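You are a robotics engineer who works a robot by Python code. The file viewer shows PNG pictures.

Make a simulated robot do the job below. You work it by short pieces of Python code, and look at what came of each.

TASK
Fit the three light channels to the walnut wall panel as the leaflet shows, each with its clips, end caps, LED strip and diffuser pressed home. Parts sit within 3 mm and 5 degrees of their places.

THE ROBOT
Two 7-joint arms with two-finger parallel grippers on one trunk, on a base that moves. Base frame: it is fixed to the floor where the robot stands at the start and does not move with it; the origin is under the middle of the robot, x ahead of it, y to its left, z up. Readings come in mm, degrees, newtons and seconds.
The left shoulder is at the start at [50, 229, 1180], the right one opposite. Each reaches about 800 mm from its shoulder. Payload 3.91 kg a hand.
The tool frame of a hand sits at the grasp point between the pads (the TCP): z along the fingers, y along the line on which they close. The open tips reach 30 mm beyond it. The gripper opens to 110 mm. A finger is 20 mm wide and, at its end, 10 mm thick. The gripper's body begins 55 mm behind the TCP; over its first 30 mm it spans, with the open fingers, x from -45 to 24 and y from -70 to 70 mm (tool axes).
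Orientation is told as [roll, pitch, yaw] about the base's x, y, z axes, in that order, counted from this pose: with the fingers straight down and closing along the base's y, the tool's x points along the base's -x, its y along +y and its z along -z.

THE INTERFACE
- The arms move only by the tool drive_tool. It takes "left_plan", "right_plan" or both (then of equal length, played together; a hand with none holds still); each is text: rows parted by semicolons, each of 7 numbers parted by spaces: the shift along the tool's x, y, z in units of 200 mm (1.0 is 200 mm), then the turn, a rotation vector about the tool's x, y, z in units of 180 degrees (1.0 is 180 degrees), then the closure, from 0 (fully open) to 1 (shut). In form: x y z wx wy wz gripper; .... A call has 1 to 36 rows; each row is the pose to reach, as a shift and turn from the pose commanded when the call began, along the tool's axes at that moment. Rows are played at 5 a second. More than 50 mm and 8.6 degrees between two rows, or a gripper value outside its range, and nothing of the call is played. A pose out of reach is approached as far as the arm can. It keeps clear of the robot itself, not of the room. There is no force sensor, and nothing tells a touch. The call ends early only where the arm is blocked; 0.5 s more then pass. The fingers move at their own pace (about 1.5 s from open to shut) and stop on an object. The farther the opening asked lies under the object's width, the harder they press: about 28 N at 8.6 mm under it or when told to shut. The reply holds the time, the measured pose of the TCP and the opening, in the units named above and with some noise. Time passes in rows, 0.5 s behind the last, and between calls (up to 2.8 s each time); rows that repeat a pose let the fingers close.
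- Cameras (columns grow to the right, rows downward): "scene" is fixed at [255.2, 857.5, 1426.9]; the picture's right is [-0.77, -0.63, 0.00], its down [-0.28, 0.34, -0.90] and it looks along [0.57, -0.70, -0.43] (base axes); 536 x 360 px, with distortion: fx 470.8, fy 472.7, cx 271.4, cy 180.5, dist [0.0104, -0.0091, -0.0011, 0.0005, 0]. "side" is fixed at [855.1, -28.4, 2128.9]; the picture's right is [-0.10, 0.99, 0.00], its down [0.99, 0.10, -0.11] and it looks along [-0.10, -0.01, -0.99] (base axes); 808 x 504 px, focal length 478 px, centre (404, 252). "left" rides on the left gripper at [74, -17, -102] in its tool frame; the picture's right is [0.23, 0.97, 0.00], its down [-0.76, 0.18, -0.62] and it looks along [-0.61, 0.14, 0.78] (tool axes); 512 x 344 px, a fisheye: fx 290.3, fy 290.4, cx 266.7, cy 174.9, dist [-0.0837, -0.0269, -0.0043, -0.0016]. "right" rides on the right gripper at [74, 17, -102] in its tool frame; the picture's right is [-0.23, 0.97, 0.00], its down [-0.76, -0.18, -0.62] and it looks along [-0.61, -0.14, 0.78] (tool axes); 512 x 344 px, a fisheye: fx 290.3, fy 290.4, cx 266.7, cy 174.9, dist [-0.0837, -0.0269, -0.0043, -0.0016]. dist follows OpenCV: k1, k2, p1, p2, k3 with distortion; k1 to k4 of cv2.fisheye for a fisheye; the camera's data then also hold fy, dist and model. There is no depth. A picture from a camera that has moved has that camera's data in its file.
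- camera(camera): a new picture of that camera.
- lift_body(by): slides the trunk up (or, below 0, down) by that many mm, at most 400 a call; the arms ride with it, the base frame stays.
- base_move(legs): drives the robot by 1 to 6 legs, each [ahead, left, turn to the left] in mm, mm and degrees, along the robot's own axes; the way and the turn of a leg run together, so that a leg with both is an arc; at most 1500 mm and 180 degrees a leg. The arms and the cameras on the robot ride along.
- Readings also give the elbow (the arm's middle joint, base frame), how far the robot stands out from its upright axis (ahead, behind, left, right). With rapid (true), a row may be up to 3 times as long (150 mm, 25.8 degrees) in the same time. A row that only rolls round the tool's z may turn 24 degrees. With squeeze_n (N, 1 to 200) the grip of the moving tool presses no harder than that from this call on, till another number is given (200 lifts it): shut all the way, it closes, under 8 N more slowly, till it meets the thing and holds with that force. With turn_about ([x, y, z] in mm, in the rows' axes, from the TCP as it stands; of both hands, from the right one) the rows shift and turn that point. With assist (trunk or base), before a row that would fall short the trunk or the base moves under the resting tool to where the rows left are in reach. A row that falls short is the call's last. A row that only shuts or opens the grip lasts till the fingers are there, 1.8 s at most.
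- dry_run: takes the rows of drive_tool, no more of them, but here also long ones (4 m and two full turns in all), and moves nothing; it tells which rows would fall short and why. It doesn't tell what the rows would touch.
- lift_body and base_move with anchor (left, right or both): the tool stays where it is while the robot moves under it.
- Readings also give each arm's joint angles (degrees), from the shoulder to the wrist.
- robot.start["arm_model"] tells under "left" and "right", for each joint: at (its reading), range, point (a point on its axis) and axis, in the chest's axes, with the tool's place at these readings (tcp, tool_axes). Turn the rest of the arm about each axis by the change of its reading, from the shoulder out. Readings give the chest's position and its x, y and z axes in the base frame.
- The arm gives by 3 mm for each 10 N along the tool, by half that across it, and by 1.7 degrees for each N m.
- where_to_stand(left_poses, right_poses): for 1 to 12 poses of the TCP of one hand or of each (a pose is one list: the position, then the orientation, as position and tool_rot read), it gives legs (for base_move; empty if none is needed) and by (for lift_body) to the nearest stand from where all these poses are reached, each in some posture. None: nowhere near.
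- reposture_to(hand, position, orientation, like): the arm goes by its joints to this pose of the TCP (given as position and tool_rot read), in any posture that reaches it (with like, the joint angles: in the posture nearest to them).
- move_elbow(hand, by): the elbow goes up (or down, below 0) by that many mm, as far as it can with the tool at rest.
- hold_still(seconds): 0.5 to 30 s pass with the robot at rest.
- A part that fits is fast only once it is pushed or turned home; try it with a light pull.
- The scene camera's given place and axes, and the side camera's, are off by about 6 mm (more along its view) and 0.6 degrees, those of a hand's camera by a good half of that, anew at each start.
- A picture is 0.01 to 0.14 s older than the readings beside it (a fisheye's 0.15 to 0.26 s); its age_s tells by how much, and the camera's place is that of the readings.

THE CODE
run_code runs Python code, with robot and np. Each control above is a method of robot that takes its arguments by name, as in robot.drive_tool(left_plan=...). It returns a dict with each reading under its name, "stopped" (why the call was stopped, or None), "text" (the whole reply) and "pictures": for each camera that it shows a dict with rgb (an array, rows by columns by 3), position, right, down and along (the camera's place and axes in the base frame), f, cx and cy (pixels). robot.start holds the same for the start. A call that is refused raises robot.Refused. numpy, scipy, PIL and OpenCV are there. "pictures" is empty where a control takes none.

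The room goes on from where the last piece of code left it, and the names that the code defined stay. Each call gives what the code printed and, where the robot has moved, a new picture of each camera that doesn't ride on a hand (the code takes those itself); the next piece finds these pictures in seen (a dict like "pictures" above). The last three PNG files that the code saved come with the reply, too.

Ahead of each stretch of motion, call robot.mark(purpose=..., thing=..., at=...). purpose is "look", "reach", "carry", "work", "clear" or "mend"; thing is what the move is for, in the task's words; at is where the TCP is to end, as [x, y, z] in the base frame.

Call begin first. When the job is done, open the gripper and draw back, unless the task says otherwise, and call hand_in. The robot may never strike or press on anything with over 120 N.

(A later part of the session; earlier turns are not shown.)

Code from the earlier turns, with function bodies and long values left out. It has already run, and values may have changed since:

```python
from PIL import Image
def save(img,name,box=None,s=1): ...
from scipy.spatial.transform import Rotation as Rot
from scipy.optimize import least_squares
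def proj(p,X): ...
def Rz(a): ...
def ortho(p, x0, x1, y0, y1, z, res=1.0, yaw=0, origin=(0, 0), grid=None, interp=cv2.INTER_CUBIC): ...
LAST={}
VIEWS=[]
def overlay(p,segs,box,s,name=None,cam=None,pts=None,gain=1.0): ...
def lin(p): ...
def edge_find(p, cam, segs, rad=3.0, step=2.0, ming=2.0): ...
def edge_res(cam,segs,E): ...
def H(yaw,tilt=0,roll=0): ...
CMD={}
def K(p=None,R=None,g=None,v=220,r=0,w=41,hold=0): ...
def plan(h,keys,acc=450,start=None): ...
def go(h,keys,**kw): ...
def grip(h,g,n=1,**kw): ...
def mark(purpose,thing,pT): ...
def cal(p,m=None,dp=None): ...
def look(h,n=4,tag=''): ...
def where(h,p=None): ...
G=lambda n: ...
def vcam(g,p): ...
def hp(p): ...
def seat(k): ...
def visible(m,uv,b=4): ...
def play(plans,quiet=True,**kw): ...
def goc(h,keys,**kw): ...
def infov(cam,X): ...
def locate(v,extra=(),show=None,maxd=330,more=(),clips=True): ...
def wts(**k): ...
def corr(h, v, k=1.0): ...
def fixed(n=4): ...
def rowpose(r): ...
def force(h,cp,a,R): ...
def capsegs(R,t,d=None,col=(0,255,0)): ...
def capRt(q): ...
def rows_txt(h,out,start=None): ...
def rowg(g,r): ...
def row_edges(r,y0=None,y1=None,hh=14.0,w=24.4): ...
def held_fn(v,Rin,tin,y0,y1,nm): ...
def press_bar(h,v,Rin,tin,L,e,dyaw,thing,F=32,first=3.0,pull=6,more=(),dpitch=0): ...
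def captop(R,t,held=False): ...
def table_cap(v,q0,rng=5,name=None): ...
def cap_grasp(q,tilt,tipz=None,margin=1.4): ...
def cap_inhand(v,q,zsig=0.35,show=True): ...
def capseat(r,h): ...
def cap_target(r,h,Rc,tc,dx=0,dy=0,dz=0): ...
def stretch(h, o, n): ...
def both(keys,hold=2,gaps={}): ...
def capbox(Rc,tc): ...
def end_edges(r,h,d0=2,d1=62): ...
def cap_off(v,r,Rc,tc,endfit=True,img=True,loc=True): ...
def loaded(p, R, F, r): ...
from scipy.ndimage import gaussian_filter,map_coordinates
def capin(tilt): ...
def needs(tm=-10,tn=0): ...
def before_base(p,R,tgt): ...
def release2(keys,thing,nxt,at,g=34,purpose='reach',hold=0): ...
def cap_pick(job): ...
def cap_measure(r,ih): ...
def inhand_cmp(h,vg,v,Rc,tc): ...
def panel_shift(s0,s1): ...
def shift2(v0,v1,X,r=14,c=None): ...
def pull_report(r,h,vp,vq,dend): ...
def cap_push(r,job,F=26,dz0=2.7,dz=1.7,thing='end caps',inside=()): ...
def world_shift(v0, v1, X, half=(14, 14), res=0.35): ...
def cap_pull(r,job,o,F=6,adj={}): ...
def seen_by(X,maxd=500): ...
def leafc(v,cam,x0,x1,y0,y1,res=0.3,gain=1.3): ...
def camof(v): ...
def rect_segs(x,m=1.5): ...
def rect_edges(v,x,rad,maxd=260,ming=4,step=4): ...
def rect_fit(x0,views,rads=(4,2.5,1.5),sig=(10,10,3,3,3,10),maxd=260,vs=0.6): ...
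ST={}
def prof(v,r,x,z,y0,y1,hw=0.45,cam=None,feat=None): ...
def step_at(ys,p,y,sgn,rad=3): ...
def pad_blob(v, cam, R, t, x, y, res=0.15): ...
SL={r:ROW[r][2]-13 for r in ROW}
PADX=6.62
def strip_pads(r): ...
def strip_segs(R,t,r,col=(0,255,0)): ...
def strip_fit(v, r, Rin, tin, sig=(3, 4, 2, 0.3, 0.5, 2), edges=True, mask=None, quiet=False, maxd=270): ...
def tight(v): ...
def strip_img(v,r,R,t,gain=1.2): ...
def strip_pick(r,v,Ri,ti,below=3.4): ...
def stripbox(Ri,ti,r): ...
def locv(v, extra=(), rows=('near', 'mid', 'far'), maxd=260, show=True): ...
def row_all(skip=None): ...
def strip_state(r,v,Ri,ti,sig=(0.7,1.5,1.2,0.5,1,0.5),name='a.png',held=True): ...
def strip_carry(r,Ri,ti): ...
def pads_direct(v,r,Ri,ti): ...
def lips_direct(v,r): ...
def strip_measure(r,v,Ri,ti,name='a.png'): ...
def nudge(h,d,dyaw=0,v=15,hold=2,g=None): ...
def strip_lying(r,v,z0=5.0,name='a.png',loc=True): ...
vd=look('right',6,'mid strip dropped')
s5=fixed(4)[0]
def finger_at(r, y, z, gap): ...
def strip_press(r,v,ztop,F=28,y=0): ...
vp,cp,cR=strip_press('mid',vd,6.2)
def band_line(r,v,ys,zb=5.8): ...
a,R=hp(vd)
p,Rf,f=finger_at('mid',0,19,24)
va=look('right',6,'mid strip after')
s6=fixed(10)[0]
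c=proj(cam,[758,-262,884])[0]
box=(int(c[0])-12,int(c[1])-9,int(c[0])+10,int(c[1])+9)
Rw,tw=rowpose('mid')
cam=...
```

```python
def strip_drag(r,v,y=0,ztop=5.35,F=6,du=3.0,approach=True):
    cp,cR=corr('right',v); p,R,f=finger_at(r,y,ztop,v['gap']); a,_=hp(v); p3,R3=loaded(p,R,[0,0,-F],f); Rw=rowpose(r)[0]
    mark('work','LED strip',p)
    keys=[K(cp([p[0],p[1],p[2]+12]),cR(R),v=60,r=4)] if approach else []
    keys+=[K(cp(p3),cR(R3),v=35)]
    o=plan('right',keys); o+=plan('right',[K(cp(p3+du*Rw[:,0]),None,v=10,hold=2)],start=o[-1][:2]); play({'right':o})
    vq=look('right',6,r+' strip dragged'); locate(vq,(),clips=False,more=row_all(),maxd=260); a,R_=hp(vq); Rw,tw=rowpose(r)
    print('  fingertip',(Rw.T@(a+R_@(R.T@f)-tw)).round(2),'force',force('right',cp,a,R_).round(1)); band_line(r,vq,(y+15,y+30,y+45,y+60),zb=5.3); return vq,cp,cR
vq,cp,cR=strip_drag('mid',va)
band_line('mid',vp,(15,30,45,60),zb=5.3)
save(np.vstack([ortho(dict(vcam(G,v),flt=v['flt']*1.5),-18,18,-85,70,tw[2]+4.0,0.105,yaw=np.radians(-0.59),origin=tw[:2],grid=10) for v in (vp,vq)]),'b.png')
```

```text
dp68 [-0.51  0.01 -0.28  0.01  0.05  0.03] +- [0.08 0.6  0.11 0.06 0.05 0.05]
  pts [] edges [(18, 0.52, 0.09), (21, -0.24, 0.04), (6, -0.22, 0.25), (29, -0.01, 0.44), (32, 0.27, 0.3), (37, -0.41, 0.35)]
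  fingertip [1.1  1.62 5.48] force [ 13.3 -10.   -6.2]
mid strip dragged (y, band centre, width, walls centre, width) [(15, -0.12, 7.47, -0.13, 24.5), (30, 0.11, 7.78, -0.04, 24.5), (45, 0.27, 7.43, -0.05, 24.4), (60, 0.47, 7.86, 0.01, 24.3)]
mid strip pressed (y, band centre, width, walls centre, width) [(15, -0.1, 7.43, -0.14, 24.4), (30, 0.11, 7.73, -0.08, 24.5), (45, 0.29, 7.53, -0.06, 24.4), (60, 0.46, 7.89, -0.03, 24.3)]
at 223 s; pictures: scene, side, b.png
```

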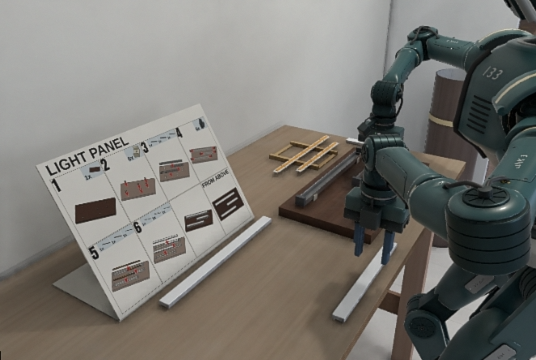

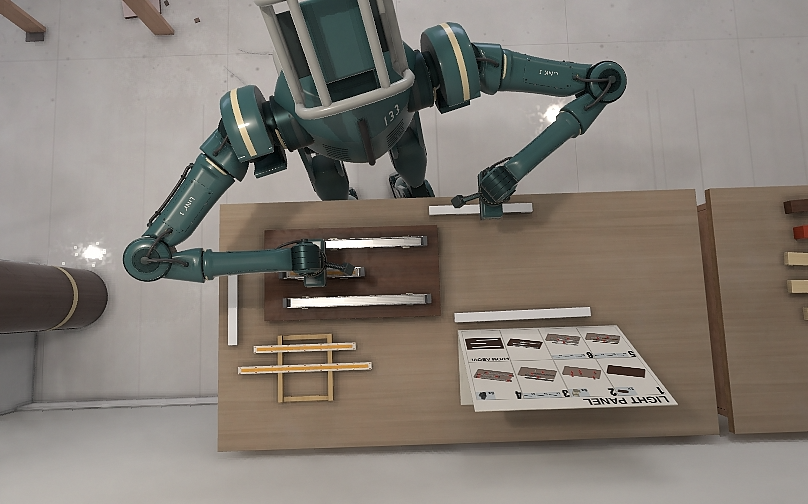

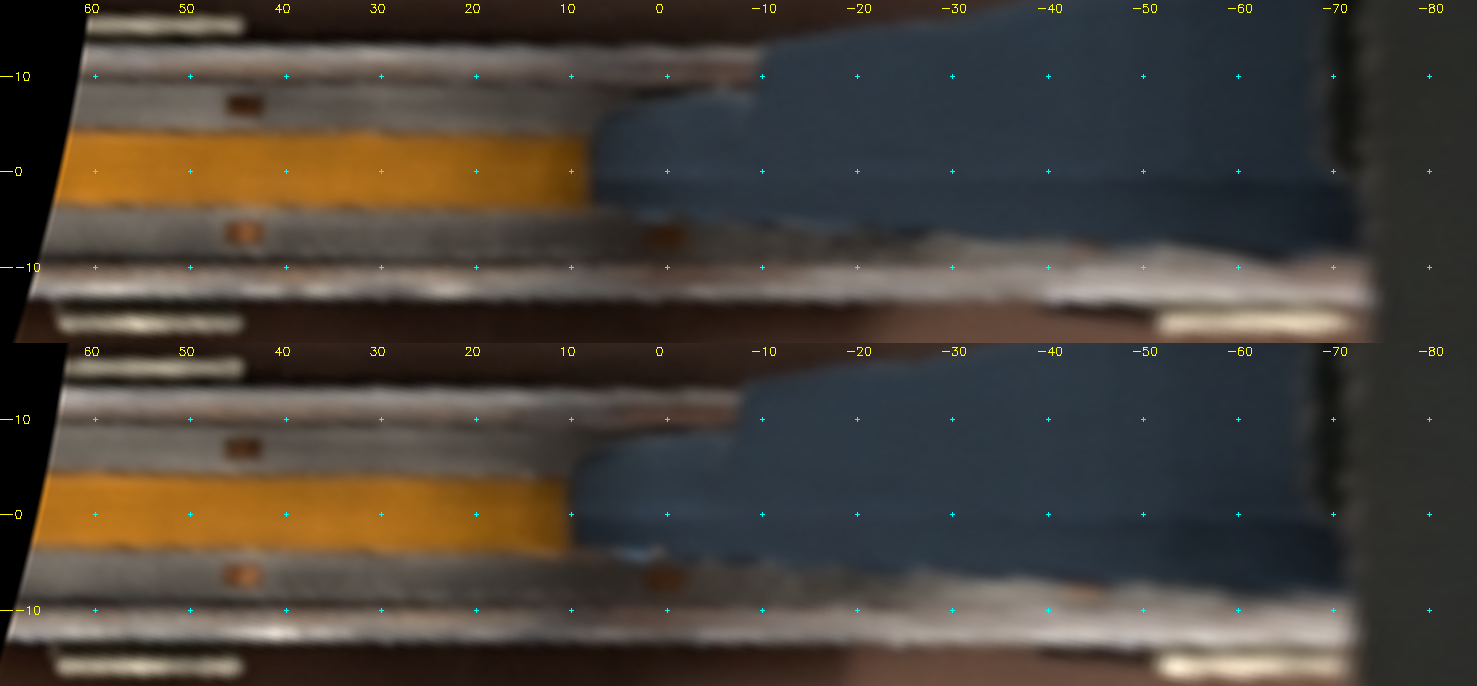

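```python
def to_strip(r):
    x=ST[r]; hv=np.array([x[0]+0.3,x[1]-0.5,934.]); c0=CMD['right'][0]; R=H(-90.33,0)
    mark('reach','LED strip',hv)
    goc('right',[K(c0+[-1.5,0,14],H(-90.5,0),g=24,v=80,r=4),K([c0[0]+6,c0[1]-2,946],None,g=25,v=160,r=14),K(hv+[-40,10,8],R,g=29,v=220,r=25),K(hv,R,g=30,v=150,hold=2)])
    v=look('right',4,r+' strip hover'); a,R=where('right',v); Rw=Rz(np.radians(x[2])); tw=np.array([x[0],x[1],865.2])
    Ri,ti=strip_fit(v,r,R.T@Rw,R.T@(tw-a),sig=(3,4,2,0.1,0.15,2),mask=tight(v)); print('world',a+R@ti,np.degrees(Rot.from_matrix(R@Ri).as_rotvec()))
    save(strip_img(v,r,Ri,ti),'a.png'); return v,Ri,ti
vS,Ri,ti=to_strip('near')
s7=fixed(4)[0]; save(ortho(dict(cal(s7),flt=s7['flt']),720,800,-480,-220,885,0.2,grid=20),'c.png')
```

```text
right at [ 948.1  -405.42  932.23] [-90.4    0.08   0.09] | minus cmd [-1.29  0.6  -1.77] [-0.08 -0.09 -0.07] gap 28.8 q [  94.   53. -106.   89.  -88.   77.  -38.] elbow [ 751. -622. 1191.] chest z 1182.8 t 225.2
strip fit [ 1.21 -0.3  -0.32  0.03  0.01  0.1 ] +- [0.05 0.12 0.28 0.1  0.15 0.06] edges [(30, -0.17), (52, 0.1)] pads [(-86, [0.0, 0.0]), (-43, [-0.1, 0.0]), (-43, [0.1, 0.2]), (0, [-0.1, 0.1]), (0, [0.1, -0.3]), (43, [-0.0, 0.0]), (43, [0.1, -0.1])]
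world [ 950.3  -405.83  864.88] [ 0.03  0.01 -0.31]
at 225 s; pictures: scene, side, a.png, c.png
```

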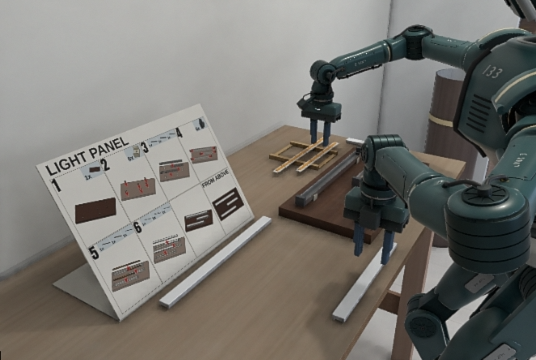

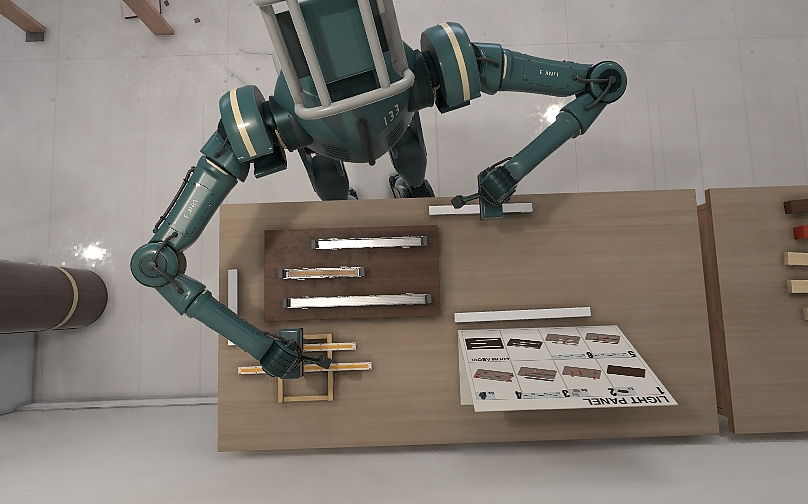

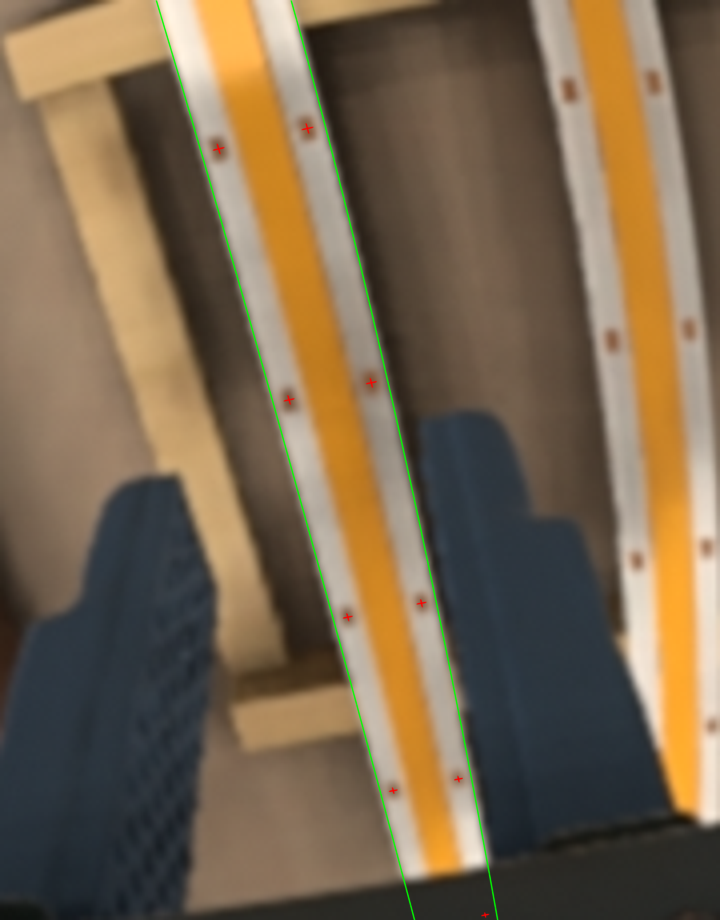

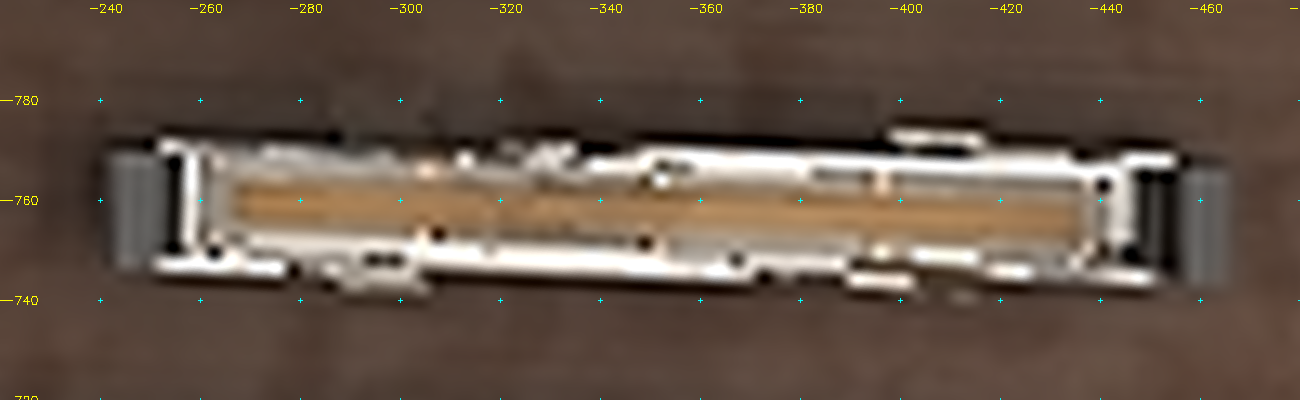

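```python
vg,Ri2,ti2=strip_pick('near',vS,Ri,ti,below=3.1)
Rin0=H(-90,0).T
Ri2,ti2=strip_fit(vg,'near',Rin0,ti2,sig=(0.7,1.5,1.5,0.08,0.5,0.08),mask=tight(vg),edges=False); print(ti2)
assert 23.5<ti2[2]<28 and 16<LAST['right_finger_gap']<19
vo=strip_carry('near',Rin0,ti2); Ri3,ti3,e,ang,tip=strip_measure('near',vo,Rin0,ti2)
```

```text
right at [ 950.77 -405.31  892.5 ] [-90.5    0.21  -0.07] | minus cmd [-0.81  1.12 -1.05] [-0.28 -0.02 -0.26] gap 17.4 q [  90.   51. -108.   86.  -89.   72.  -39.] elbow [ 753. -611. 1180.] chest z 1185.0 t 227.2
strip fit [-0.4  -0.97 -0.78  0.15  0.32 -0.07] +- [0.08 0.17 0.45 0.31 0.97 0.08] edges [(19, -0.1), (37, -0.02)] pads [(-43, [0.0, 0.0]), (43, [0.1, 0.1]), (43, [0.0, -0.2])]
in hand [-0.97 -0.4  27.68]
strip fit [-0.03 -0.08 -0.19  0.    0.1  -0.01] +- [0.07 0.13 0.29 0.08 0.5  0.06] edges [(0, 0.0), (0, 0.0)] pads [(-43, [0.1, 0.0]), (43, [-0.0, 0.2]), (43, [-0.0, -0.2])]
[-1.05 -0.44 27.87]
right at [ 682.41 -224.11  926.09] [-90.5    0.19  -0.12] | minus cmd [-1.59  0.47 -0.97] [-0.19  0.12  0.09] gap 17.4 q [  93.   27. -107.  128.  -98.   76.   28.] elbow [ 799. -489. 1192.] chest z 1183.3 t 230.1
strip fit [ 0.03  0.12  0.21 -0.01  0.1  -0.02] +- [0.07 0.12 0.28 0.08 0.5  0.06] edges [(0, 0.0), (0, 0.0)] pads [(-43, [0.1, -0.0]), (43, [0.0, 0.2]), (43, [-0.1, -0.1])]
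dp69 [-0.05  0.   -0.14  0.01 -0.01  0.  ] +- [0.16 0.6  0.17 0.06 0.05 0.06]
  pts [] edges [(5, 0.61, 0.1), (10, -0.04, 0.1), (17, 0.05, 0.35), (6, -0.15, 0.15), (29, -0.09, 0.47)]
  lips dp69 [-0.05  0.   -0.14  0.01 -0.01  0.  ] +- [0.16 0.6  0.17 0.06 0.05 0.06] []
strip top in row frame [-1.66  0.49 19.23] angles [-0.19  0.22  0.07] | in hand [-0.93 -0.4  27.67] tips z 16.89
  own lips [] pads [(-43, -1, -0.05, -0.01), (0, 1, 0.22, -0.17), (0, -1, -0.25, 0.76), (43, 1, 0.01, 0.08), (43, -1, 0.02, -0.07)]
at 230 s; pictures: scene, side, a.png
```

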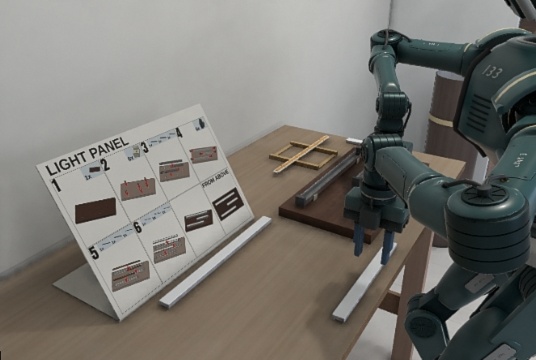

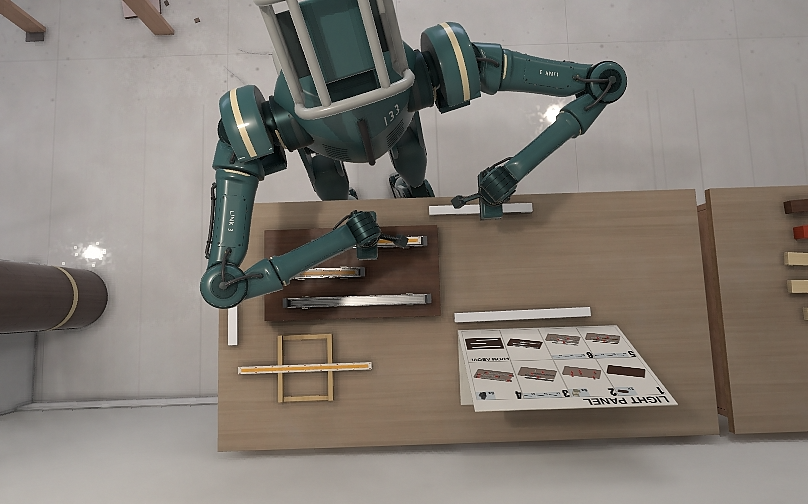

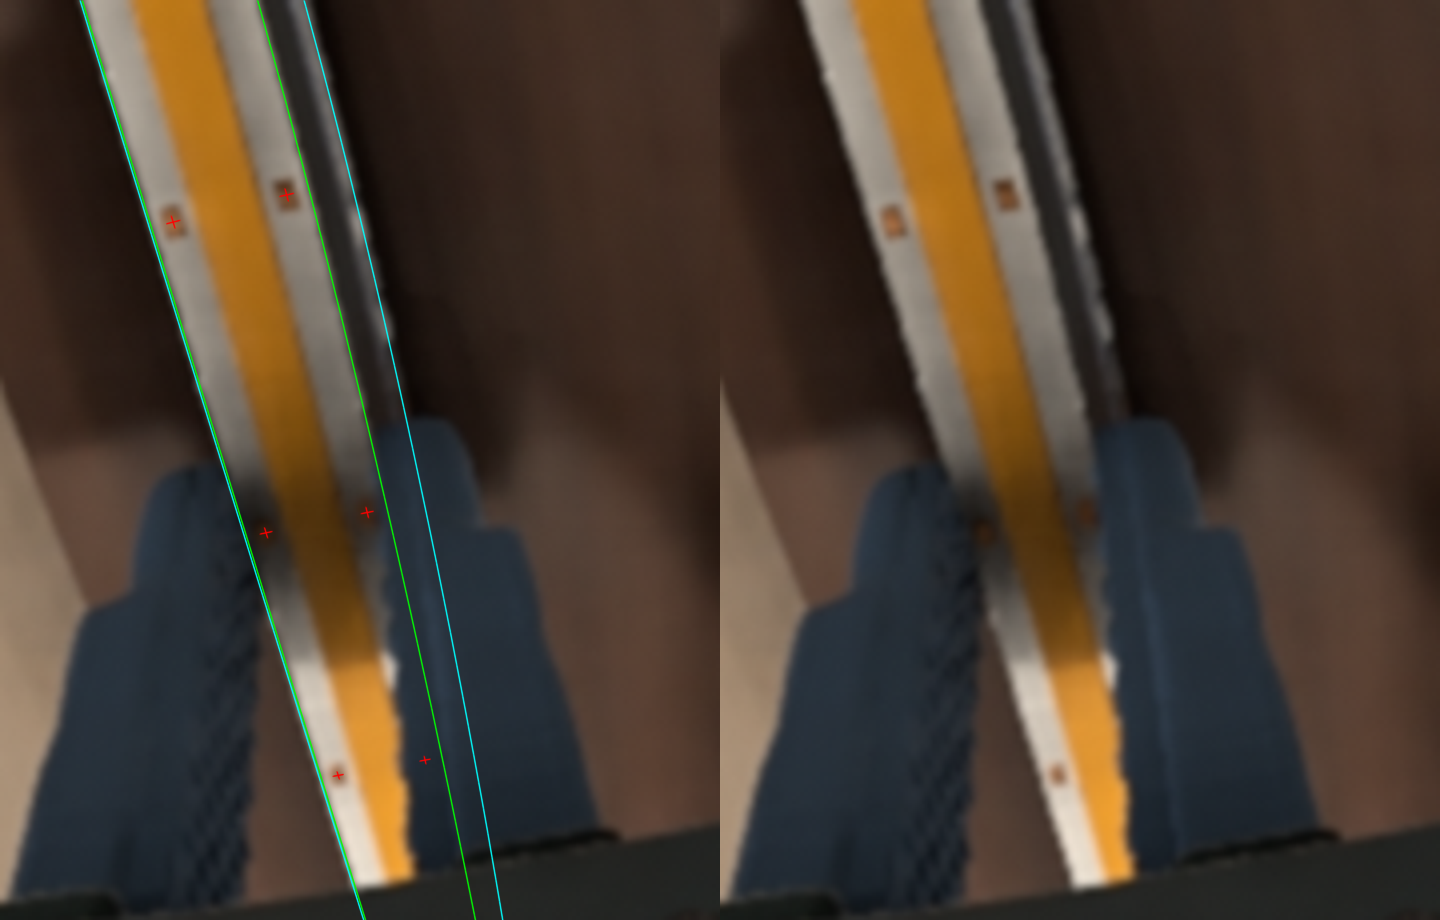

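```python
cam=vcam(G,vo); Rm,tm=rowpose('mid'); segs=[]
Rw,tw_=capseat('mid','left'); segs+=capsegs(Rw,tw_+[0,0,1.0])[:12]
for k in ('ml','mr'): segs+=[(seat(k)+Rm@[sx*14.6,-9,15],seat(k)+Rm@[sx*14.6,9,15],(0,255,255)) for sx in (1,-1)]
segs+=strip_segs(Rm@Rz(np.radians(-0.62)),tm+Rm@[-0.35,-0.6,3.6],'mid')[3:]
save(overlay(vo,segs,(300,60,512,260),6,cam=cam,gain=1.8),'a.png'); save(overlay(vo,[],(0,0,512,344),2.5,gain=1.5),'b.png')
```

```text
at 230 s; pictures: a.png, b.png
```

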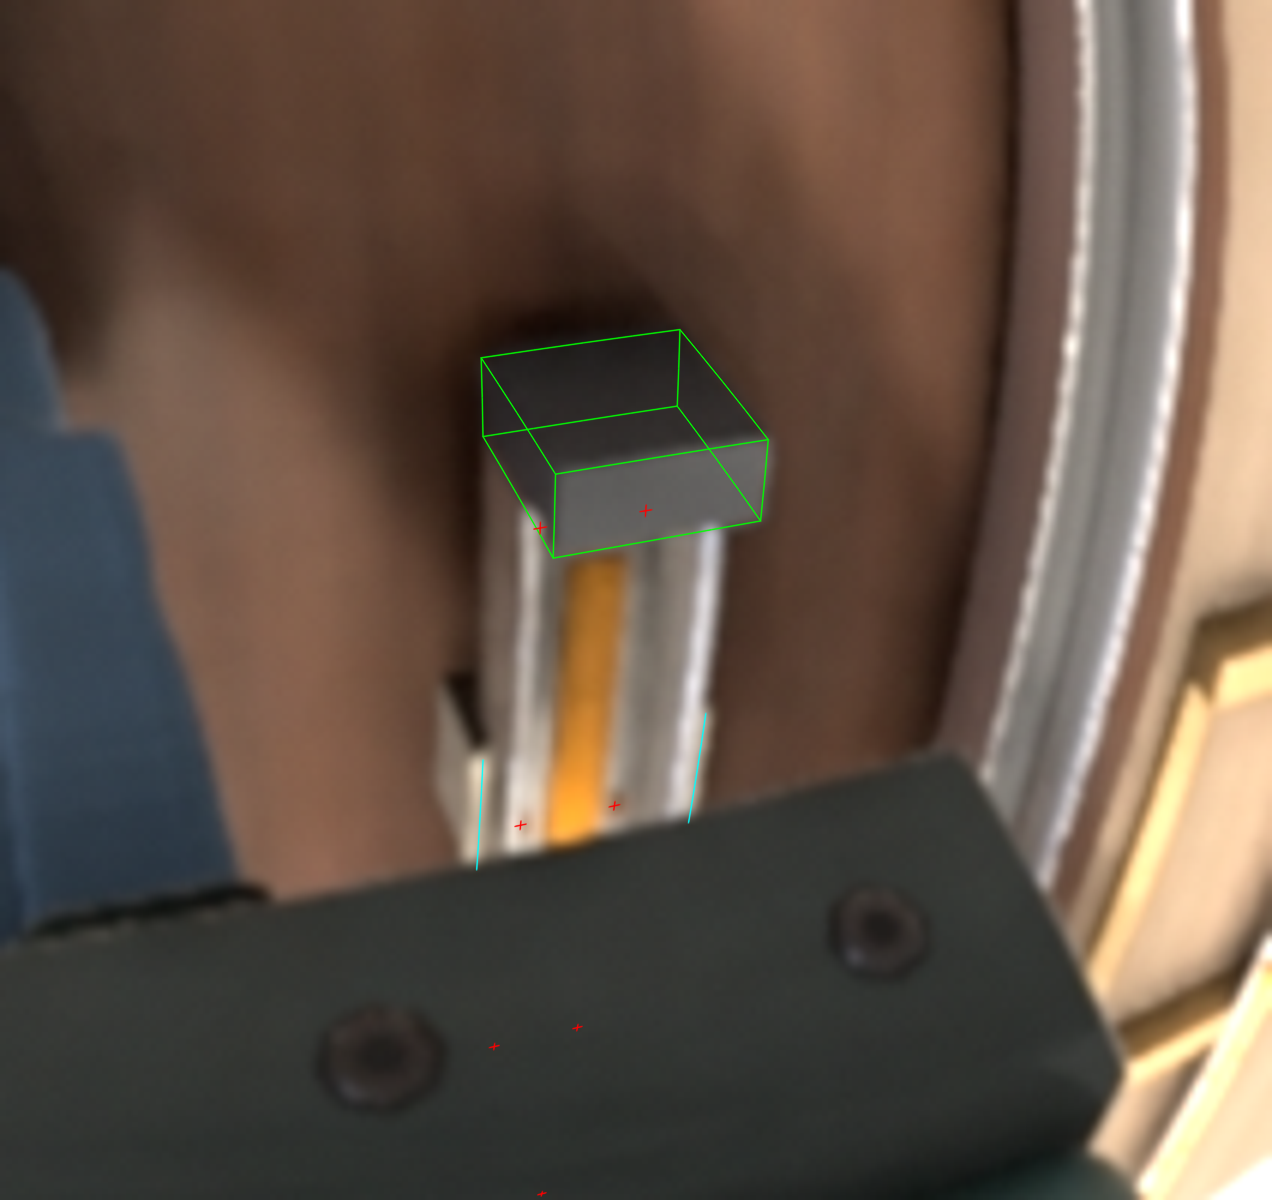

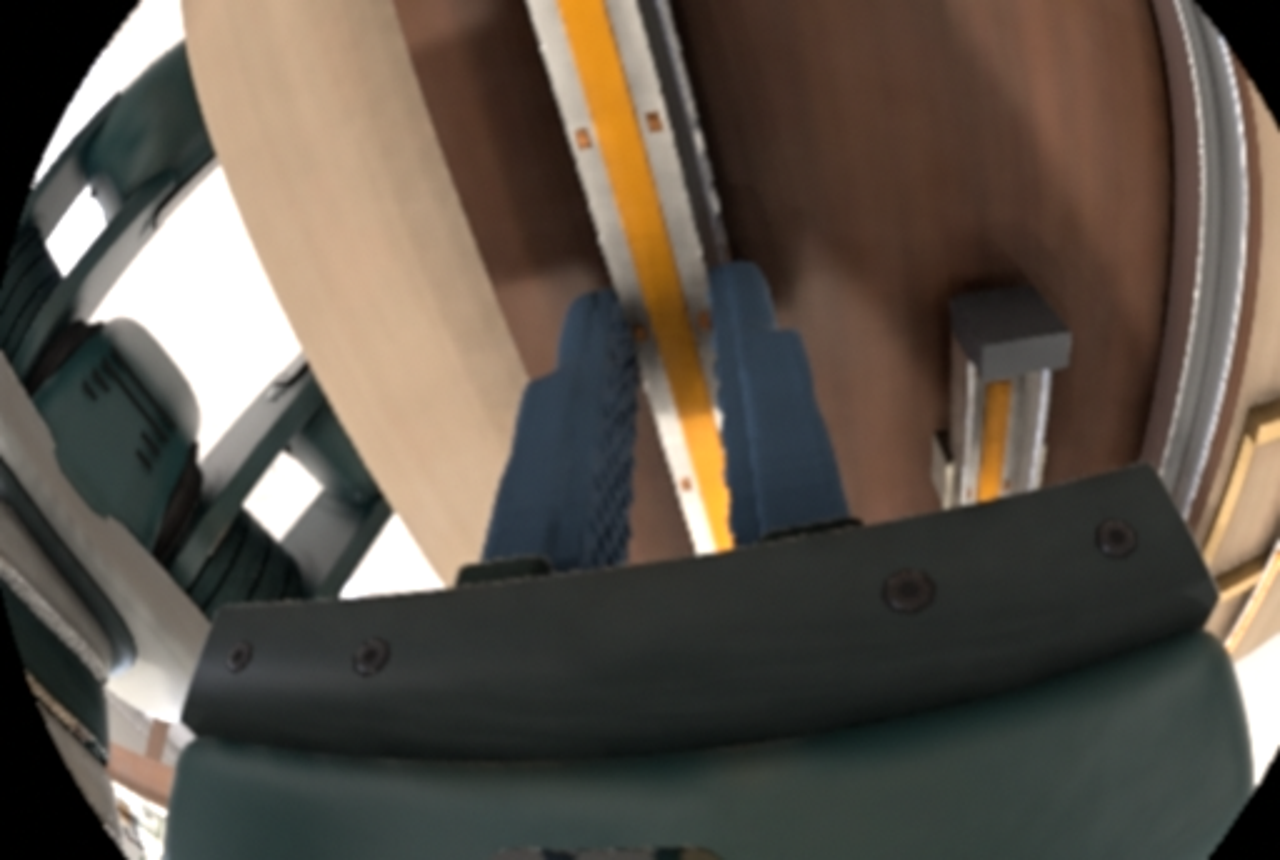

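```python
def capface(r,h,x):
    Rw,tw=capseat(r,h); dx,T,Hc,W=x; P=lambda *p:tw+Rw@np.array(p,float)
    return [(P(dx,-9,Hc),P(dx,9,Hc)),(P(dx-T,-9,Hc),P(dx-T,9,Hc)),(P(dx-2,W/2,Hc),P(dx-T+2,W/2,Hc)),(P(dx-2,-W/2,Hc),P(dx-T+2,-W/2,Hc))]
def capface_fit(v,r,h,x0=(0,9.8,22,24),sig=(2,1,2,0.1)):
    cam=vcam(G,v); x=np.array(x0,float)
    for rad in (2.5,1.5):
        E=edge_find(v,cam,capface(r,h,x),rad,1.2,0.8); x=least_squares(lambda x:np.r_[edge_res(cam,capface(r,h,x),E)/0.5,(x-x0)/np.array(sig)],x,loss='soft_l1').x
    rr=edge_res(cam,capface(r,h,x),E); print(v['tag'],r,h,'dx,T,H,W',x.round(2),[(sum(e[0]==i for e in E),round(float(np.mean([a for a,e in zip(rr,E) if e[0]==i] or [0])),2)) for i in range(4)]); return x
for v in VIEWS:
    if v.get('tag') in ('mid strip over','mid strip low','mid strip dropped','mid strip after'): capface_fit(v,'near','right')
capface_fit(vo,'mid','left')
def ml_marks(v):
    out=[]
    for x,z,y,sg in ((-14.6,11,64.06,-1),(14.6,11,64.06,-1),(-11.3,14,100,-1)):
        ys,p,_=prof(v,'mid',x,z,y-6,y+6,cam=vcam(G,v)); c=step_at(ys,p,y,sg,2.5); out.append((x,round(float(c[0]-y),2),round(float(c[1]))))
    return out
print(ml_marks(vo))
Rm,tm=rowpose('mid')
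save(np.vstack([ortho(dict(vcam(G,vo),flt=vo['flt']*1.8),-22,22,40,125,tm[2]+z,0.09,yaw=np.radians(-0.59),origin=tm[:2],grid=5) for z in (11,22)]),'a.png')
s8=fixed(8)[0]; save(ortho(dict(cal(s8),flt=s8['flt']),660,710,-160,-60,890,0.1,grid=10),'b.png')
```

```text
mid strip over near right dx,T,H,W [-0.74  9.91 22.72 24.02] [(20, 0.0), (19, 0.0), (6, -0.06), (6, 0.06)]
mid strip low near right dx,T,H,W [-0.51  9.93 22.93 24.  ] [(20, 0.0), (19, 0.0), (6, 0.01), (7, -0.02)]
mid strip dropped near right dx,T,H,W [-0.58 10.01 22.82 24.03] [(20, 0.0), (19, 0.01), (6, -0.09), (7, 0.08)]
mid strip after near right dx,T,H,W [-0.82  9.96 22.68 24.01] [(19, 0.0), (19, 0.0), (6, -0.02), (6, 0.02)]
near strip over mid left dx,T,H,W [-0.55  9.95 23.78 24.  ] [(21, -0.01), (22, 0.0), (7, -0.02), (3, 0.0)]
[(-14.6, 1.01, 24), (14.6, 0.65, 14), (-11.3, -0.62, 23)]
at 230 s; pictures: a.png, b.png
```

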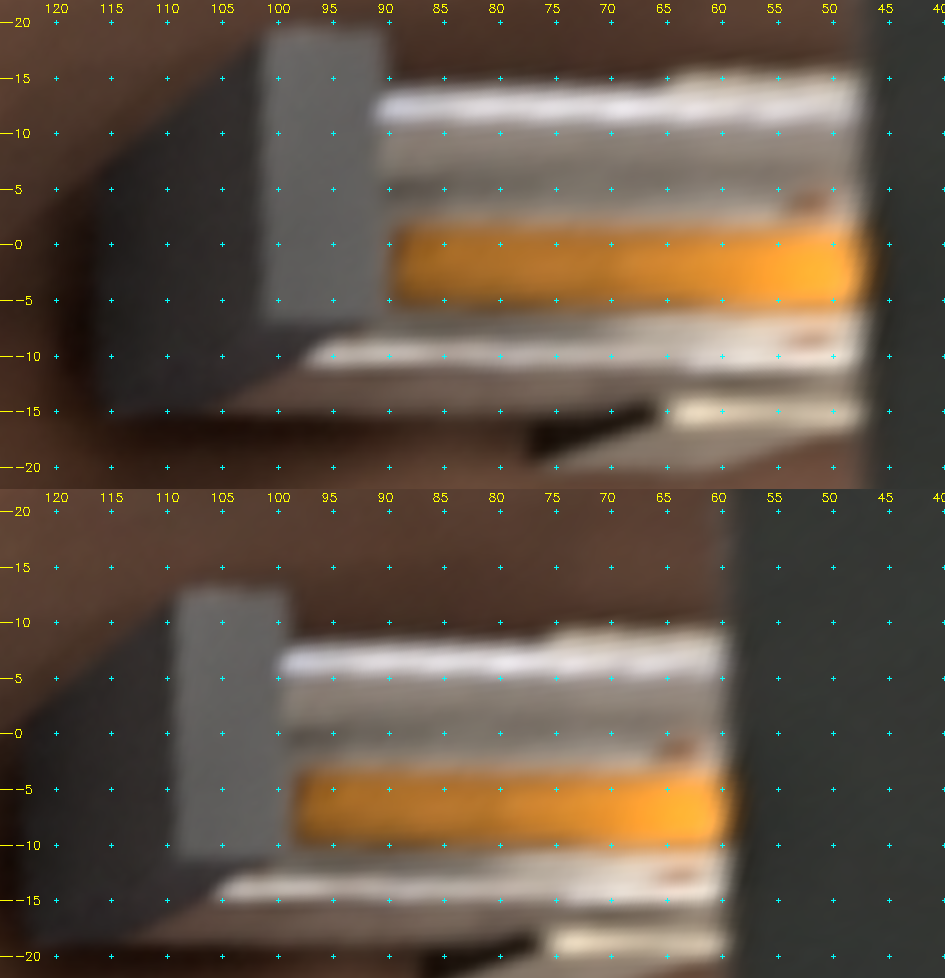

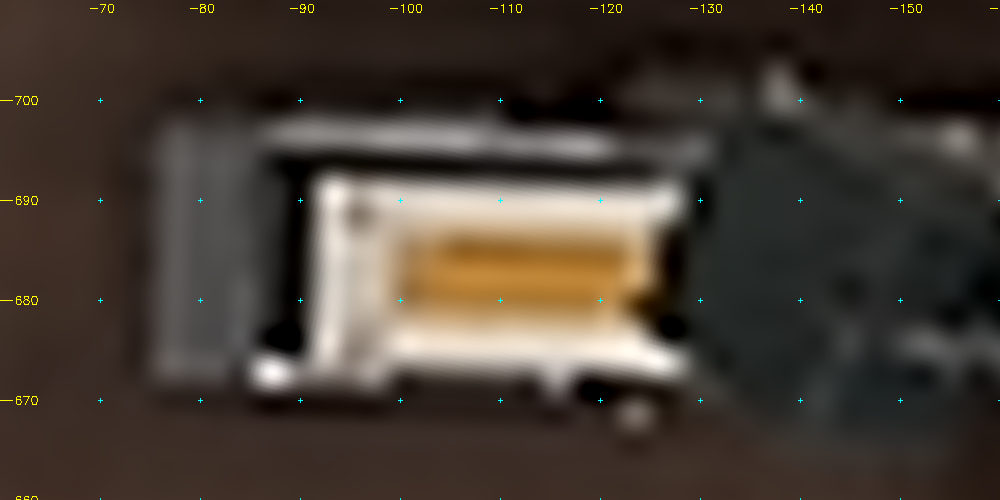

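```python
nudge('right',[1.62,-0.15,14.7-16.89],-0.07)
vo2=look('right',6,'near strip low'); Ri5,ti5,e,ang,tip=strip_measure('near',vo2,Rin0,ti3)
capface_fit(vo2,'mid','left',x0=(0,10,23.75,24),sig=(2,0.3,0.2,0.1)); print(ml_marks(vo2))
def walls_line(r,v,ys):
    R,t=rowpose(r); cam=vcam(G,v); g=lin(v).astype(float).mean(2); out=[]; m=tight(v)
    for y in ys:
        xs=np.arange(-17,17,0.1); p=np.mean([map_coordinates(g,proj(cam,np.stack([xs,np.full_like(xs,y+d),np.full_like(xs,14)],1)@R.T+t)[:,::-1].T,order=1,mode='nearest') for d in np.arange(-5,5.1,1)],0)
        out.append((y,[round(float(step_at(xs,p,s*12.1,-s,1.2)[0]-s*12.1),2) if visible(m,proj(cam,t+R@[s*13,y,14]))[0] else None for s in (-1,1)]))
    print('  walls',out)
walls_line('near',vo2,(-60,-45,20,35,50,60))
```

```text
strip fit [ 0.01  0.01 -0.05 -0.    0.08 -0.02] +- [0.07 0.12 0.28 0.08 0.5  0.06] edges [(0, 0.0), (0, 0.0)] pads [(-43, [0.1, -0.0]), (43, [0.0, 0.1]), (43, [-0.1, -0.1])]
dp70 [ 0.03  0.   -0.31  0.01  0.01 -0.  ] +- [0.16 0.6  0.17 0.06 0.05 0.06]
  pts [] edges [(5, 0.47, 0.13), (11, 0.08, 0.12), (15, -0.03, 0.34), (6, -0.15, 0.16), (28, -0.1, 0.46)]
  lips dp70 [ 0.03  0.   -0.31  0.01  0.01 -0.  ] +- [0.16 0.6  0.17 0.06 0.05 0.06] []
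strip top in row frame [-0.2   0.24 16.77] angles [-0.18  0.15  0.04] | in hand [-0.91 -0.4  27.71] tips z 14.48
  own lips [] pads [(-43, -1, -0.05, -0.0), (0, 1, 0.26, -0.24), (0, -1, -0.27, 0.73), (43, 1, 0.01, 0.07), (43, -1, 0.02, -0.07)]
near strip low mid left dx,T,H,W [-0.8   9.92 23.73 24.04] [(21, -0.03), (23, -0.01), (7, -0.08), (4, 0.22)]
[(-14.6, 0.79, 24), (14.6, 1.27, 14), (-11.3, -0.23, 18)]
  walls [(-60, [-0.21, None]), (-45, [-0.14, None]), (20, [-0.07, 0.5]), (35, [-0.07, 0.47]), (50, [-0.01, 0.47]), (60, [-0.06, 0.57])]
at 231 s; pictures: scene, side, a.png
```

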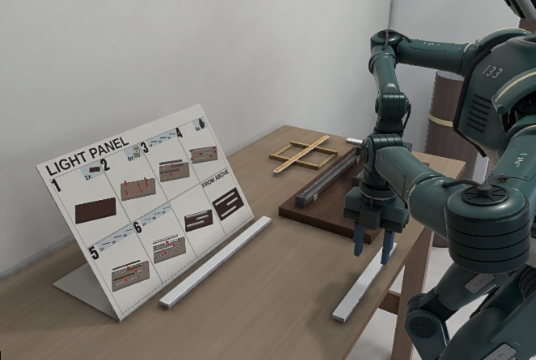

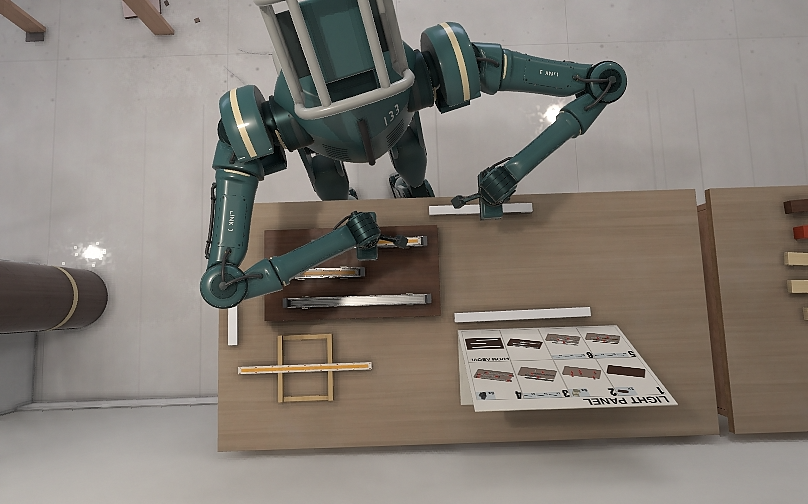

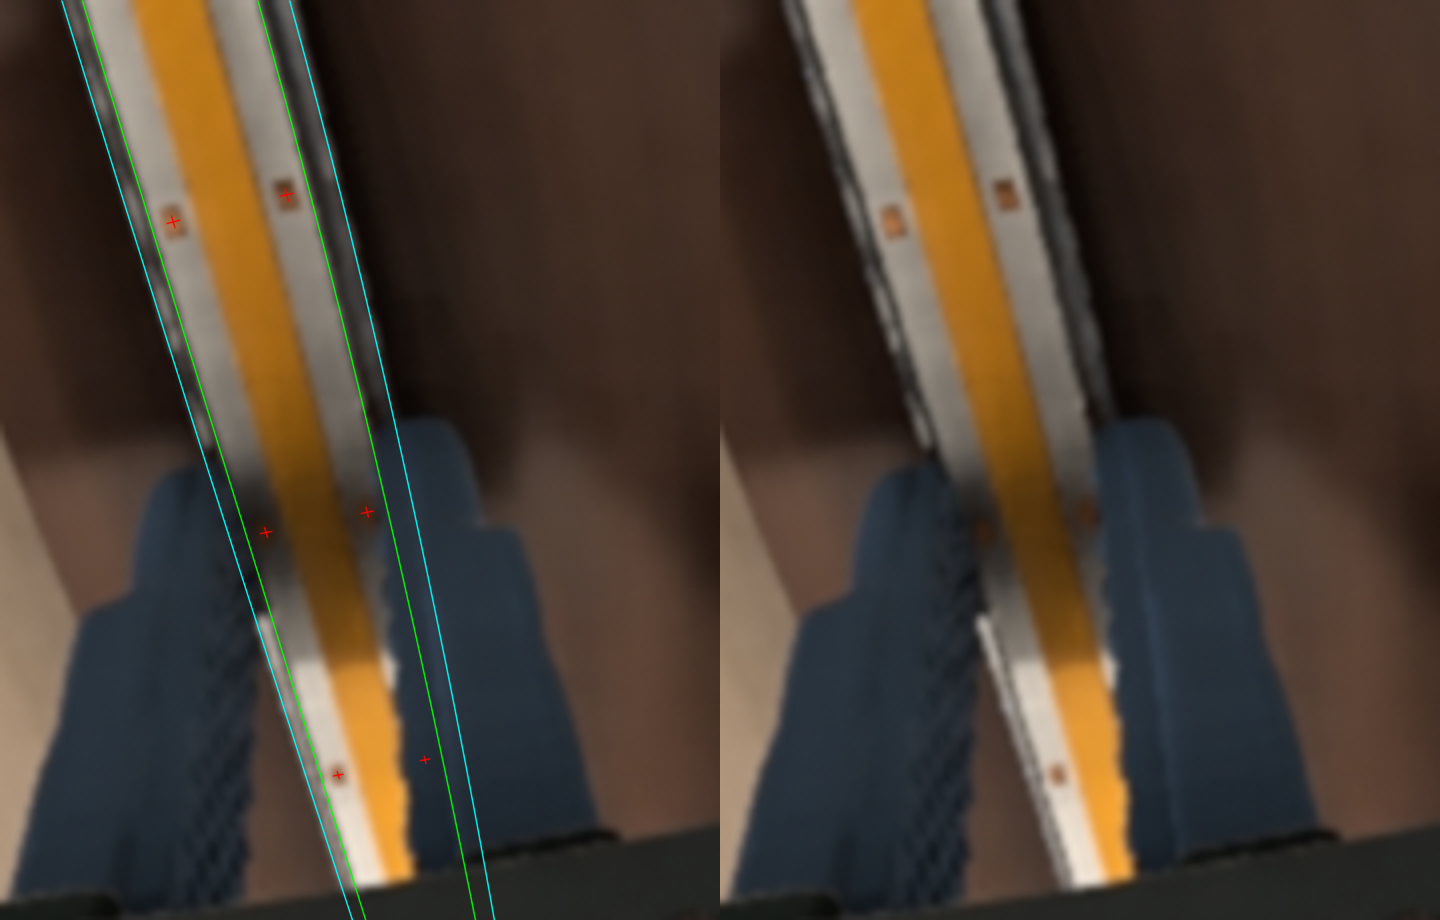

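```python
nudge('right',[0.35,0.5,0.1],0,hold=1)
mark('clear','LED strip',CMD['right'][0]); grip('right',24.0,3)
vd=look('right',6,'near strip dropped'); e,ang=strip_lying('near',vd); band_line('near',vd,(-70,-55,-35,-15,15,30,45,60),zb=6)
capface_fit(vd,'mid','left',x0=(0,10,23.75,24),sig=(2,0.3,0.2,0.1)); print(ml_marks(vd))
def pads_table(r,v,z=4.0):
    Rw,tw=rowpose(r); cam=vcam(G,v); m=tight(v); out=[]
    for y in strip_pads(r):
        for sx in (1,-1):
            X=tw+Rw@[sx*PADX,y,z]; uv=proj(cam,X)[0]
            if infov(cam,X)[0] and uv[1]>8 and visible(m,uv)[0] and abs(y)<SL[r]/2-5:
                b=pad_blob(v,cam,Rw,tw+[0,0,z],sx*PADX,y)
                if b: out.append((round(y),sx,round(float(b[0]-sx*PADX),2),round(float(b[1]-y),2)))
    print('  pads at z=%g'%z,out); return out
pd0=pads_table('near',vd)
s9=fixed(8)[0]; save(np.vstack([ortho(dict(cal(s),flt=s['flt']),660,710,-160,-60,885,0.1,grid=10) for s in (s8,s9)]),'b.png')
```

```text
dp71 [-0.4   0.01 -0.85  0.01 -0.02  0.02] +- [0.1  0.6  0.17 0.06 0.05 0.05]
  pts [] edges [(5, 0.52, 0.14), (10, 0.27, 0.11), (16, 0.12, 0.33), (25, -0.16, 0.36), (6, 0.13, 0.18), (29, -0.11, 0.51)]
  lips dp71 [-0.4   0.01 -0.85  0.01 -0.02  0.02] +- [0.1  0.6  0.17 0.06 0.05 0.05] []
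strip fit [ 0.15 -0.5  -0.31  0.05  0.38  0.22] +- [0.09 0.23 0.56 0.5  1.41 0.11] edges [(0, 0.0), (0, 0.0)] pads [(-43, [-0.0, -0.0]), (0, [0.0, 0.1]), (43, [-0.1, -0.2]), (43, [0.1, 0.1])]
strip top in row frame [ 0.15 -0.5   4.69] angles [0.05 0.38 0.22] tips [ 0.96  1.17 14.46] gap 24.2
  pads against the nominal [(-43, -1, 0.39, -0.31), (0, 1, 0.18, -0.24), (43, 1, 0.02, -0.5), (43, -1, -0.01, -0.41)]
near strip dropped (y, band centre, width, walls centre, width) [(-55, 0.22, 7.25, -1.34, 22.0), (-35, 0.21, 7.53, -1.11, 22.4), (-15, 0.28, 7.37, -0.26, 24.1), (15, 0.05, 7.63, 0.12, 24.7), (30, 0.02, 7.65, 0.2, 24.3), (45, 0.03, 7.57, 0.11, 24.6), (60, -0.01, 7.67, 0.08, 24.7)]
near strip dropped mid left dx,T,H,W [-0.13  9.93 23.59 24.  ] [(17, 0.01), (23, -0.01), (7, 0.08), (5, 0.13)]
[(-14.6, 0.38, 21), (14.6, 0.13, 13), (-11.3, -0.81, 19)]
  pads at z=4 [(-43, 1, 0.15, -1.47), (-43, -1, 0.22, -1.14), (0, 1, 0.1, -0.76), (0, -1, 1.77, 0.24), (43, 1, -0.05, -0.72), (43, -1, -0.18, -0.63)]
at 232 s; pictures: scene, side, a.png, b.png
```

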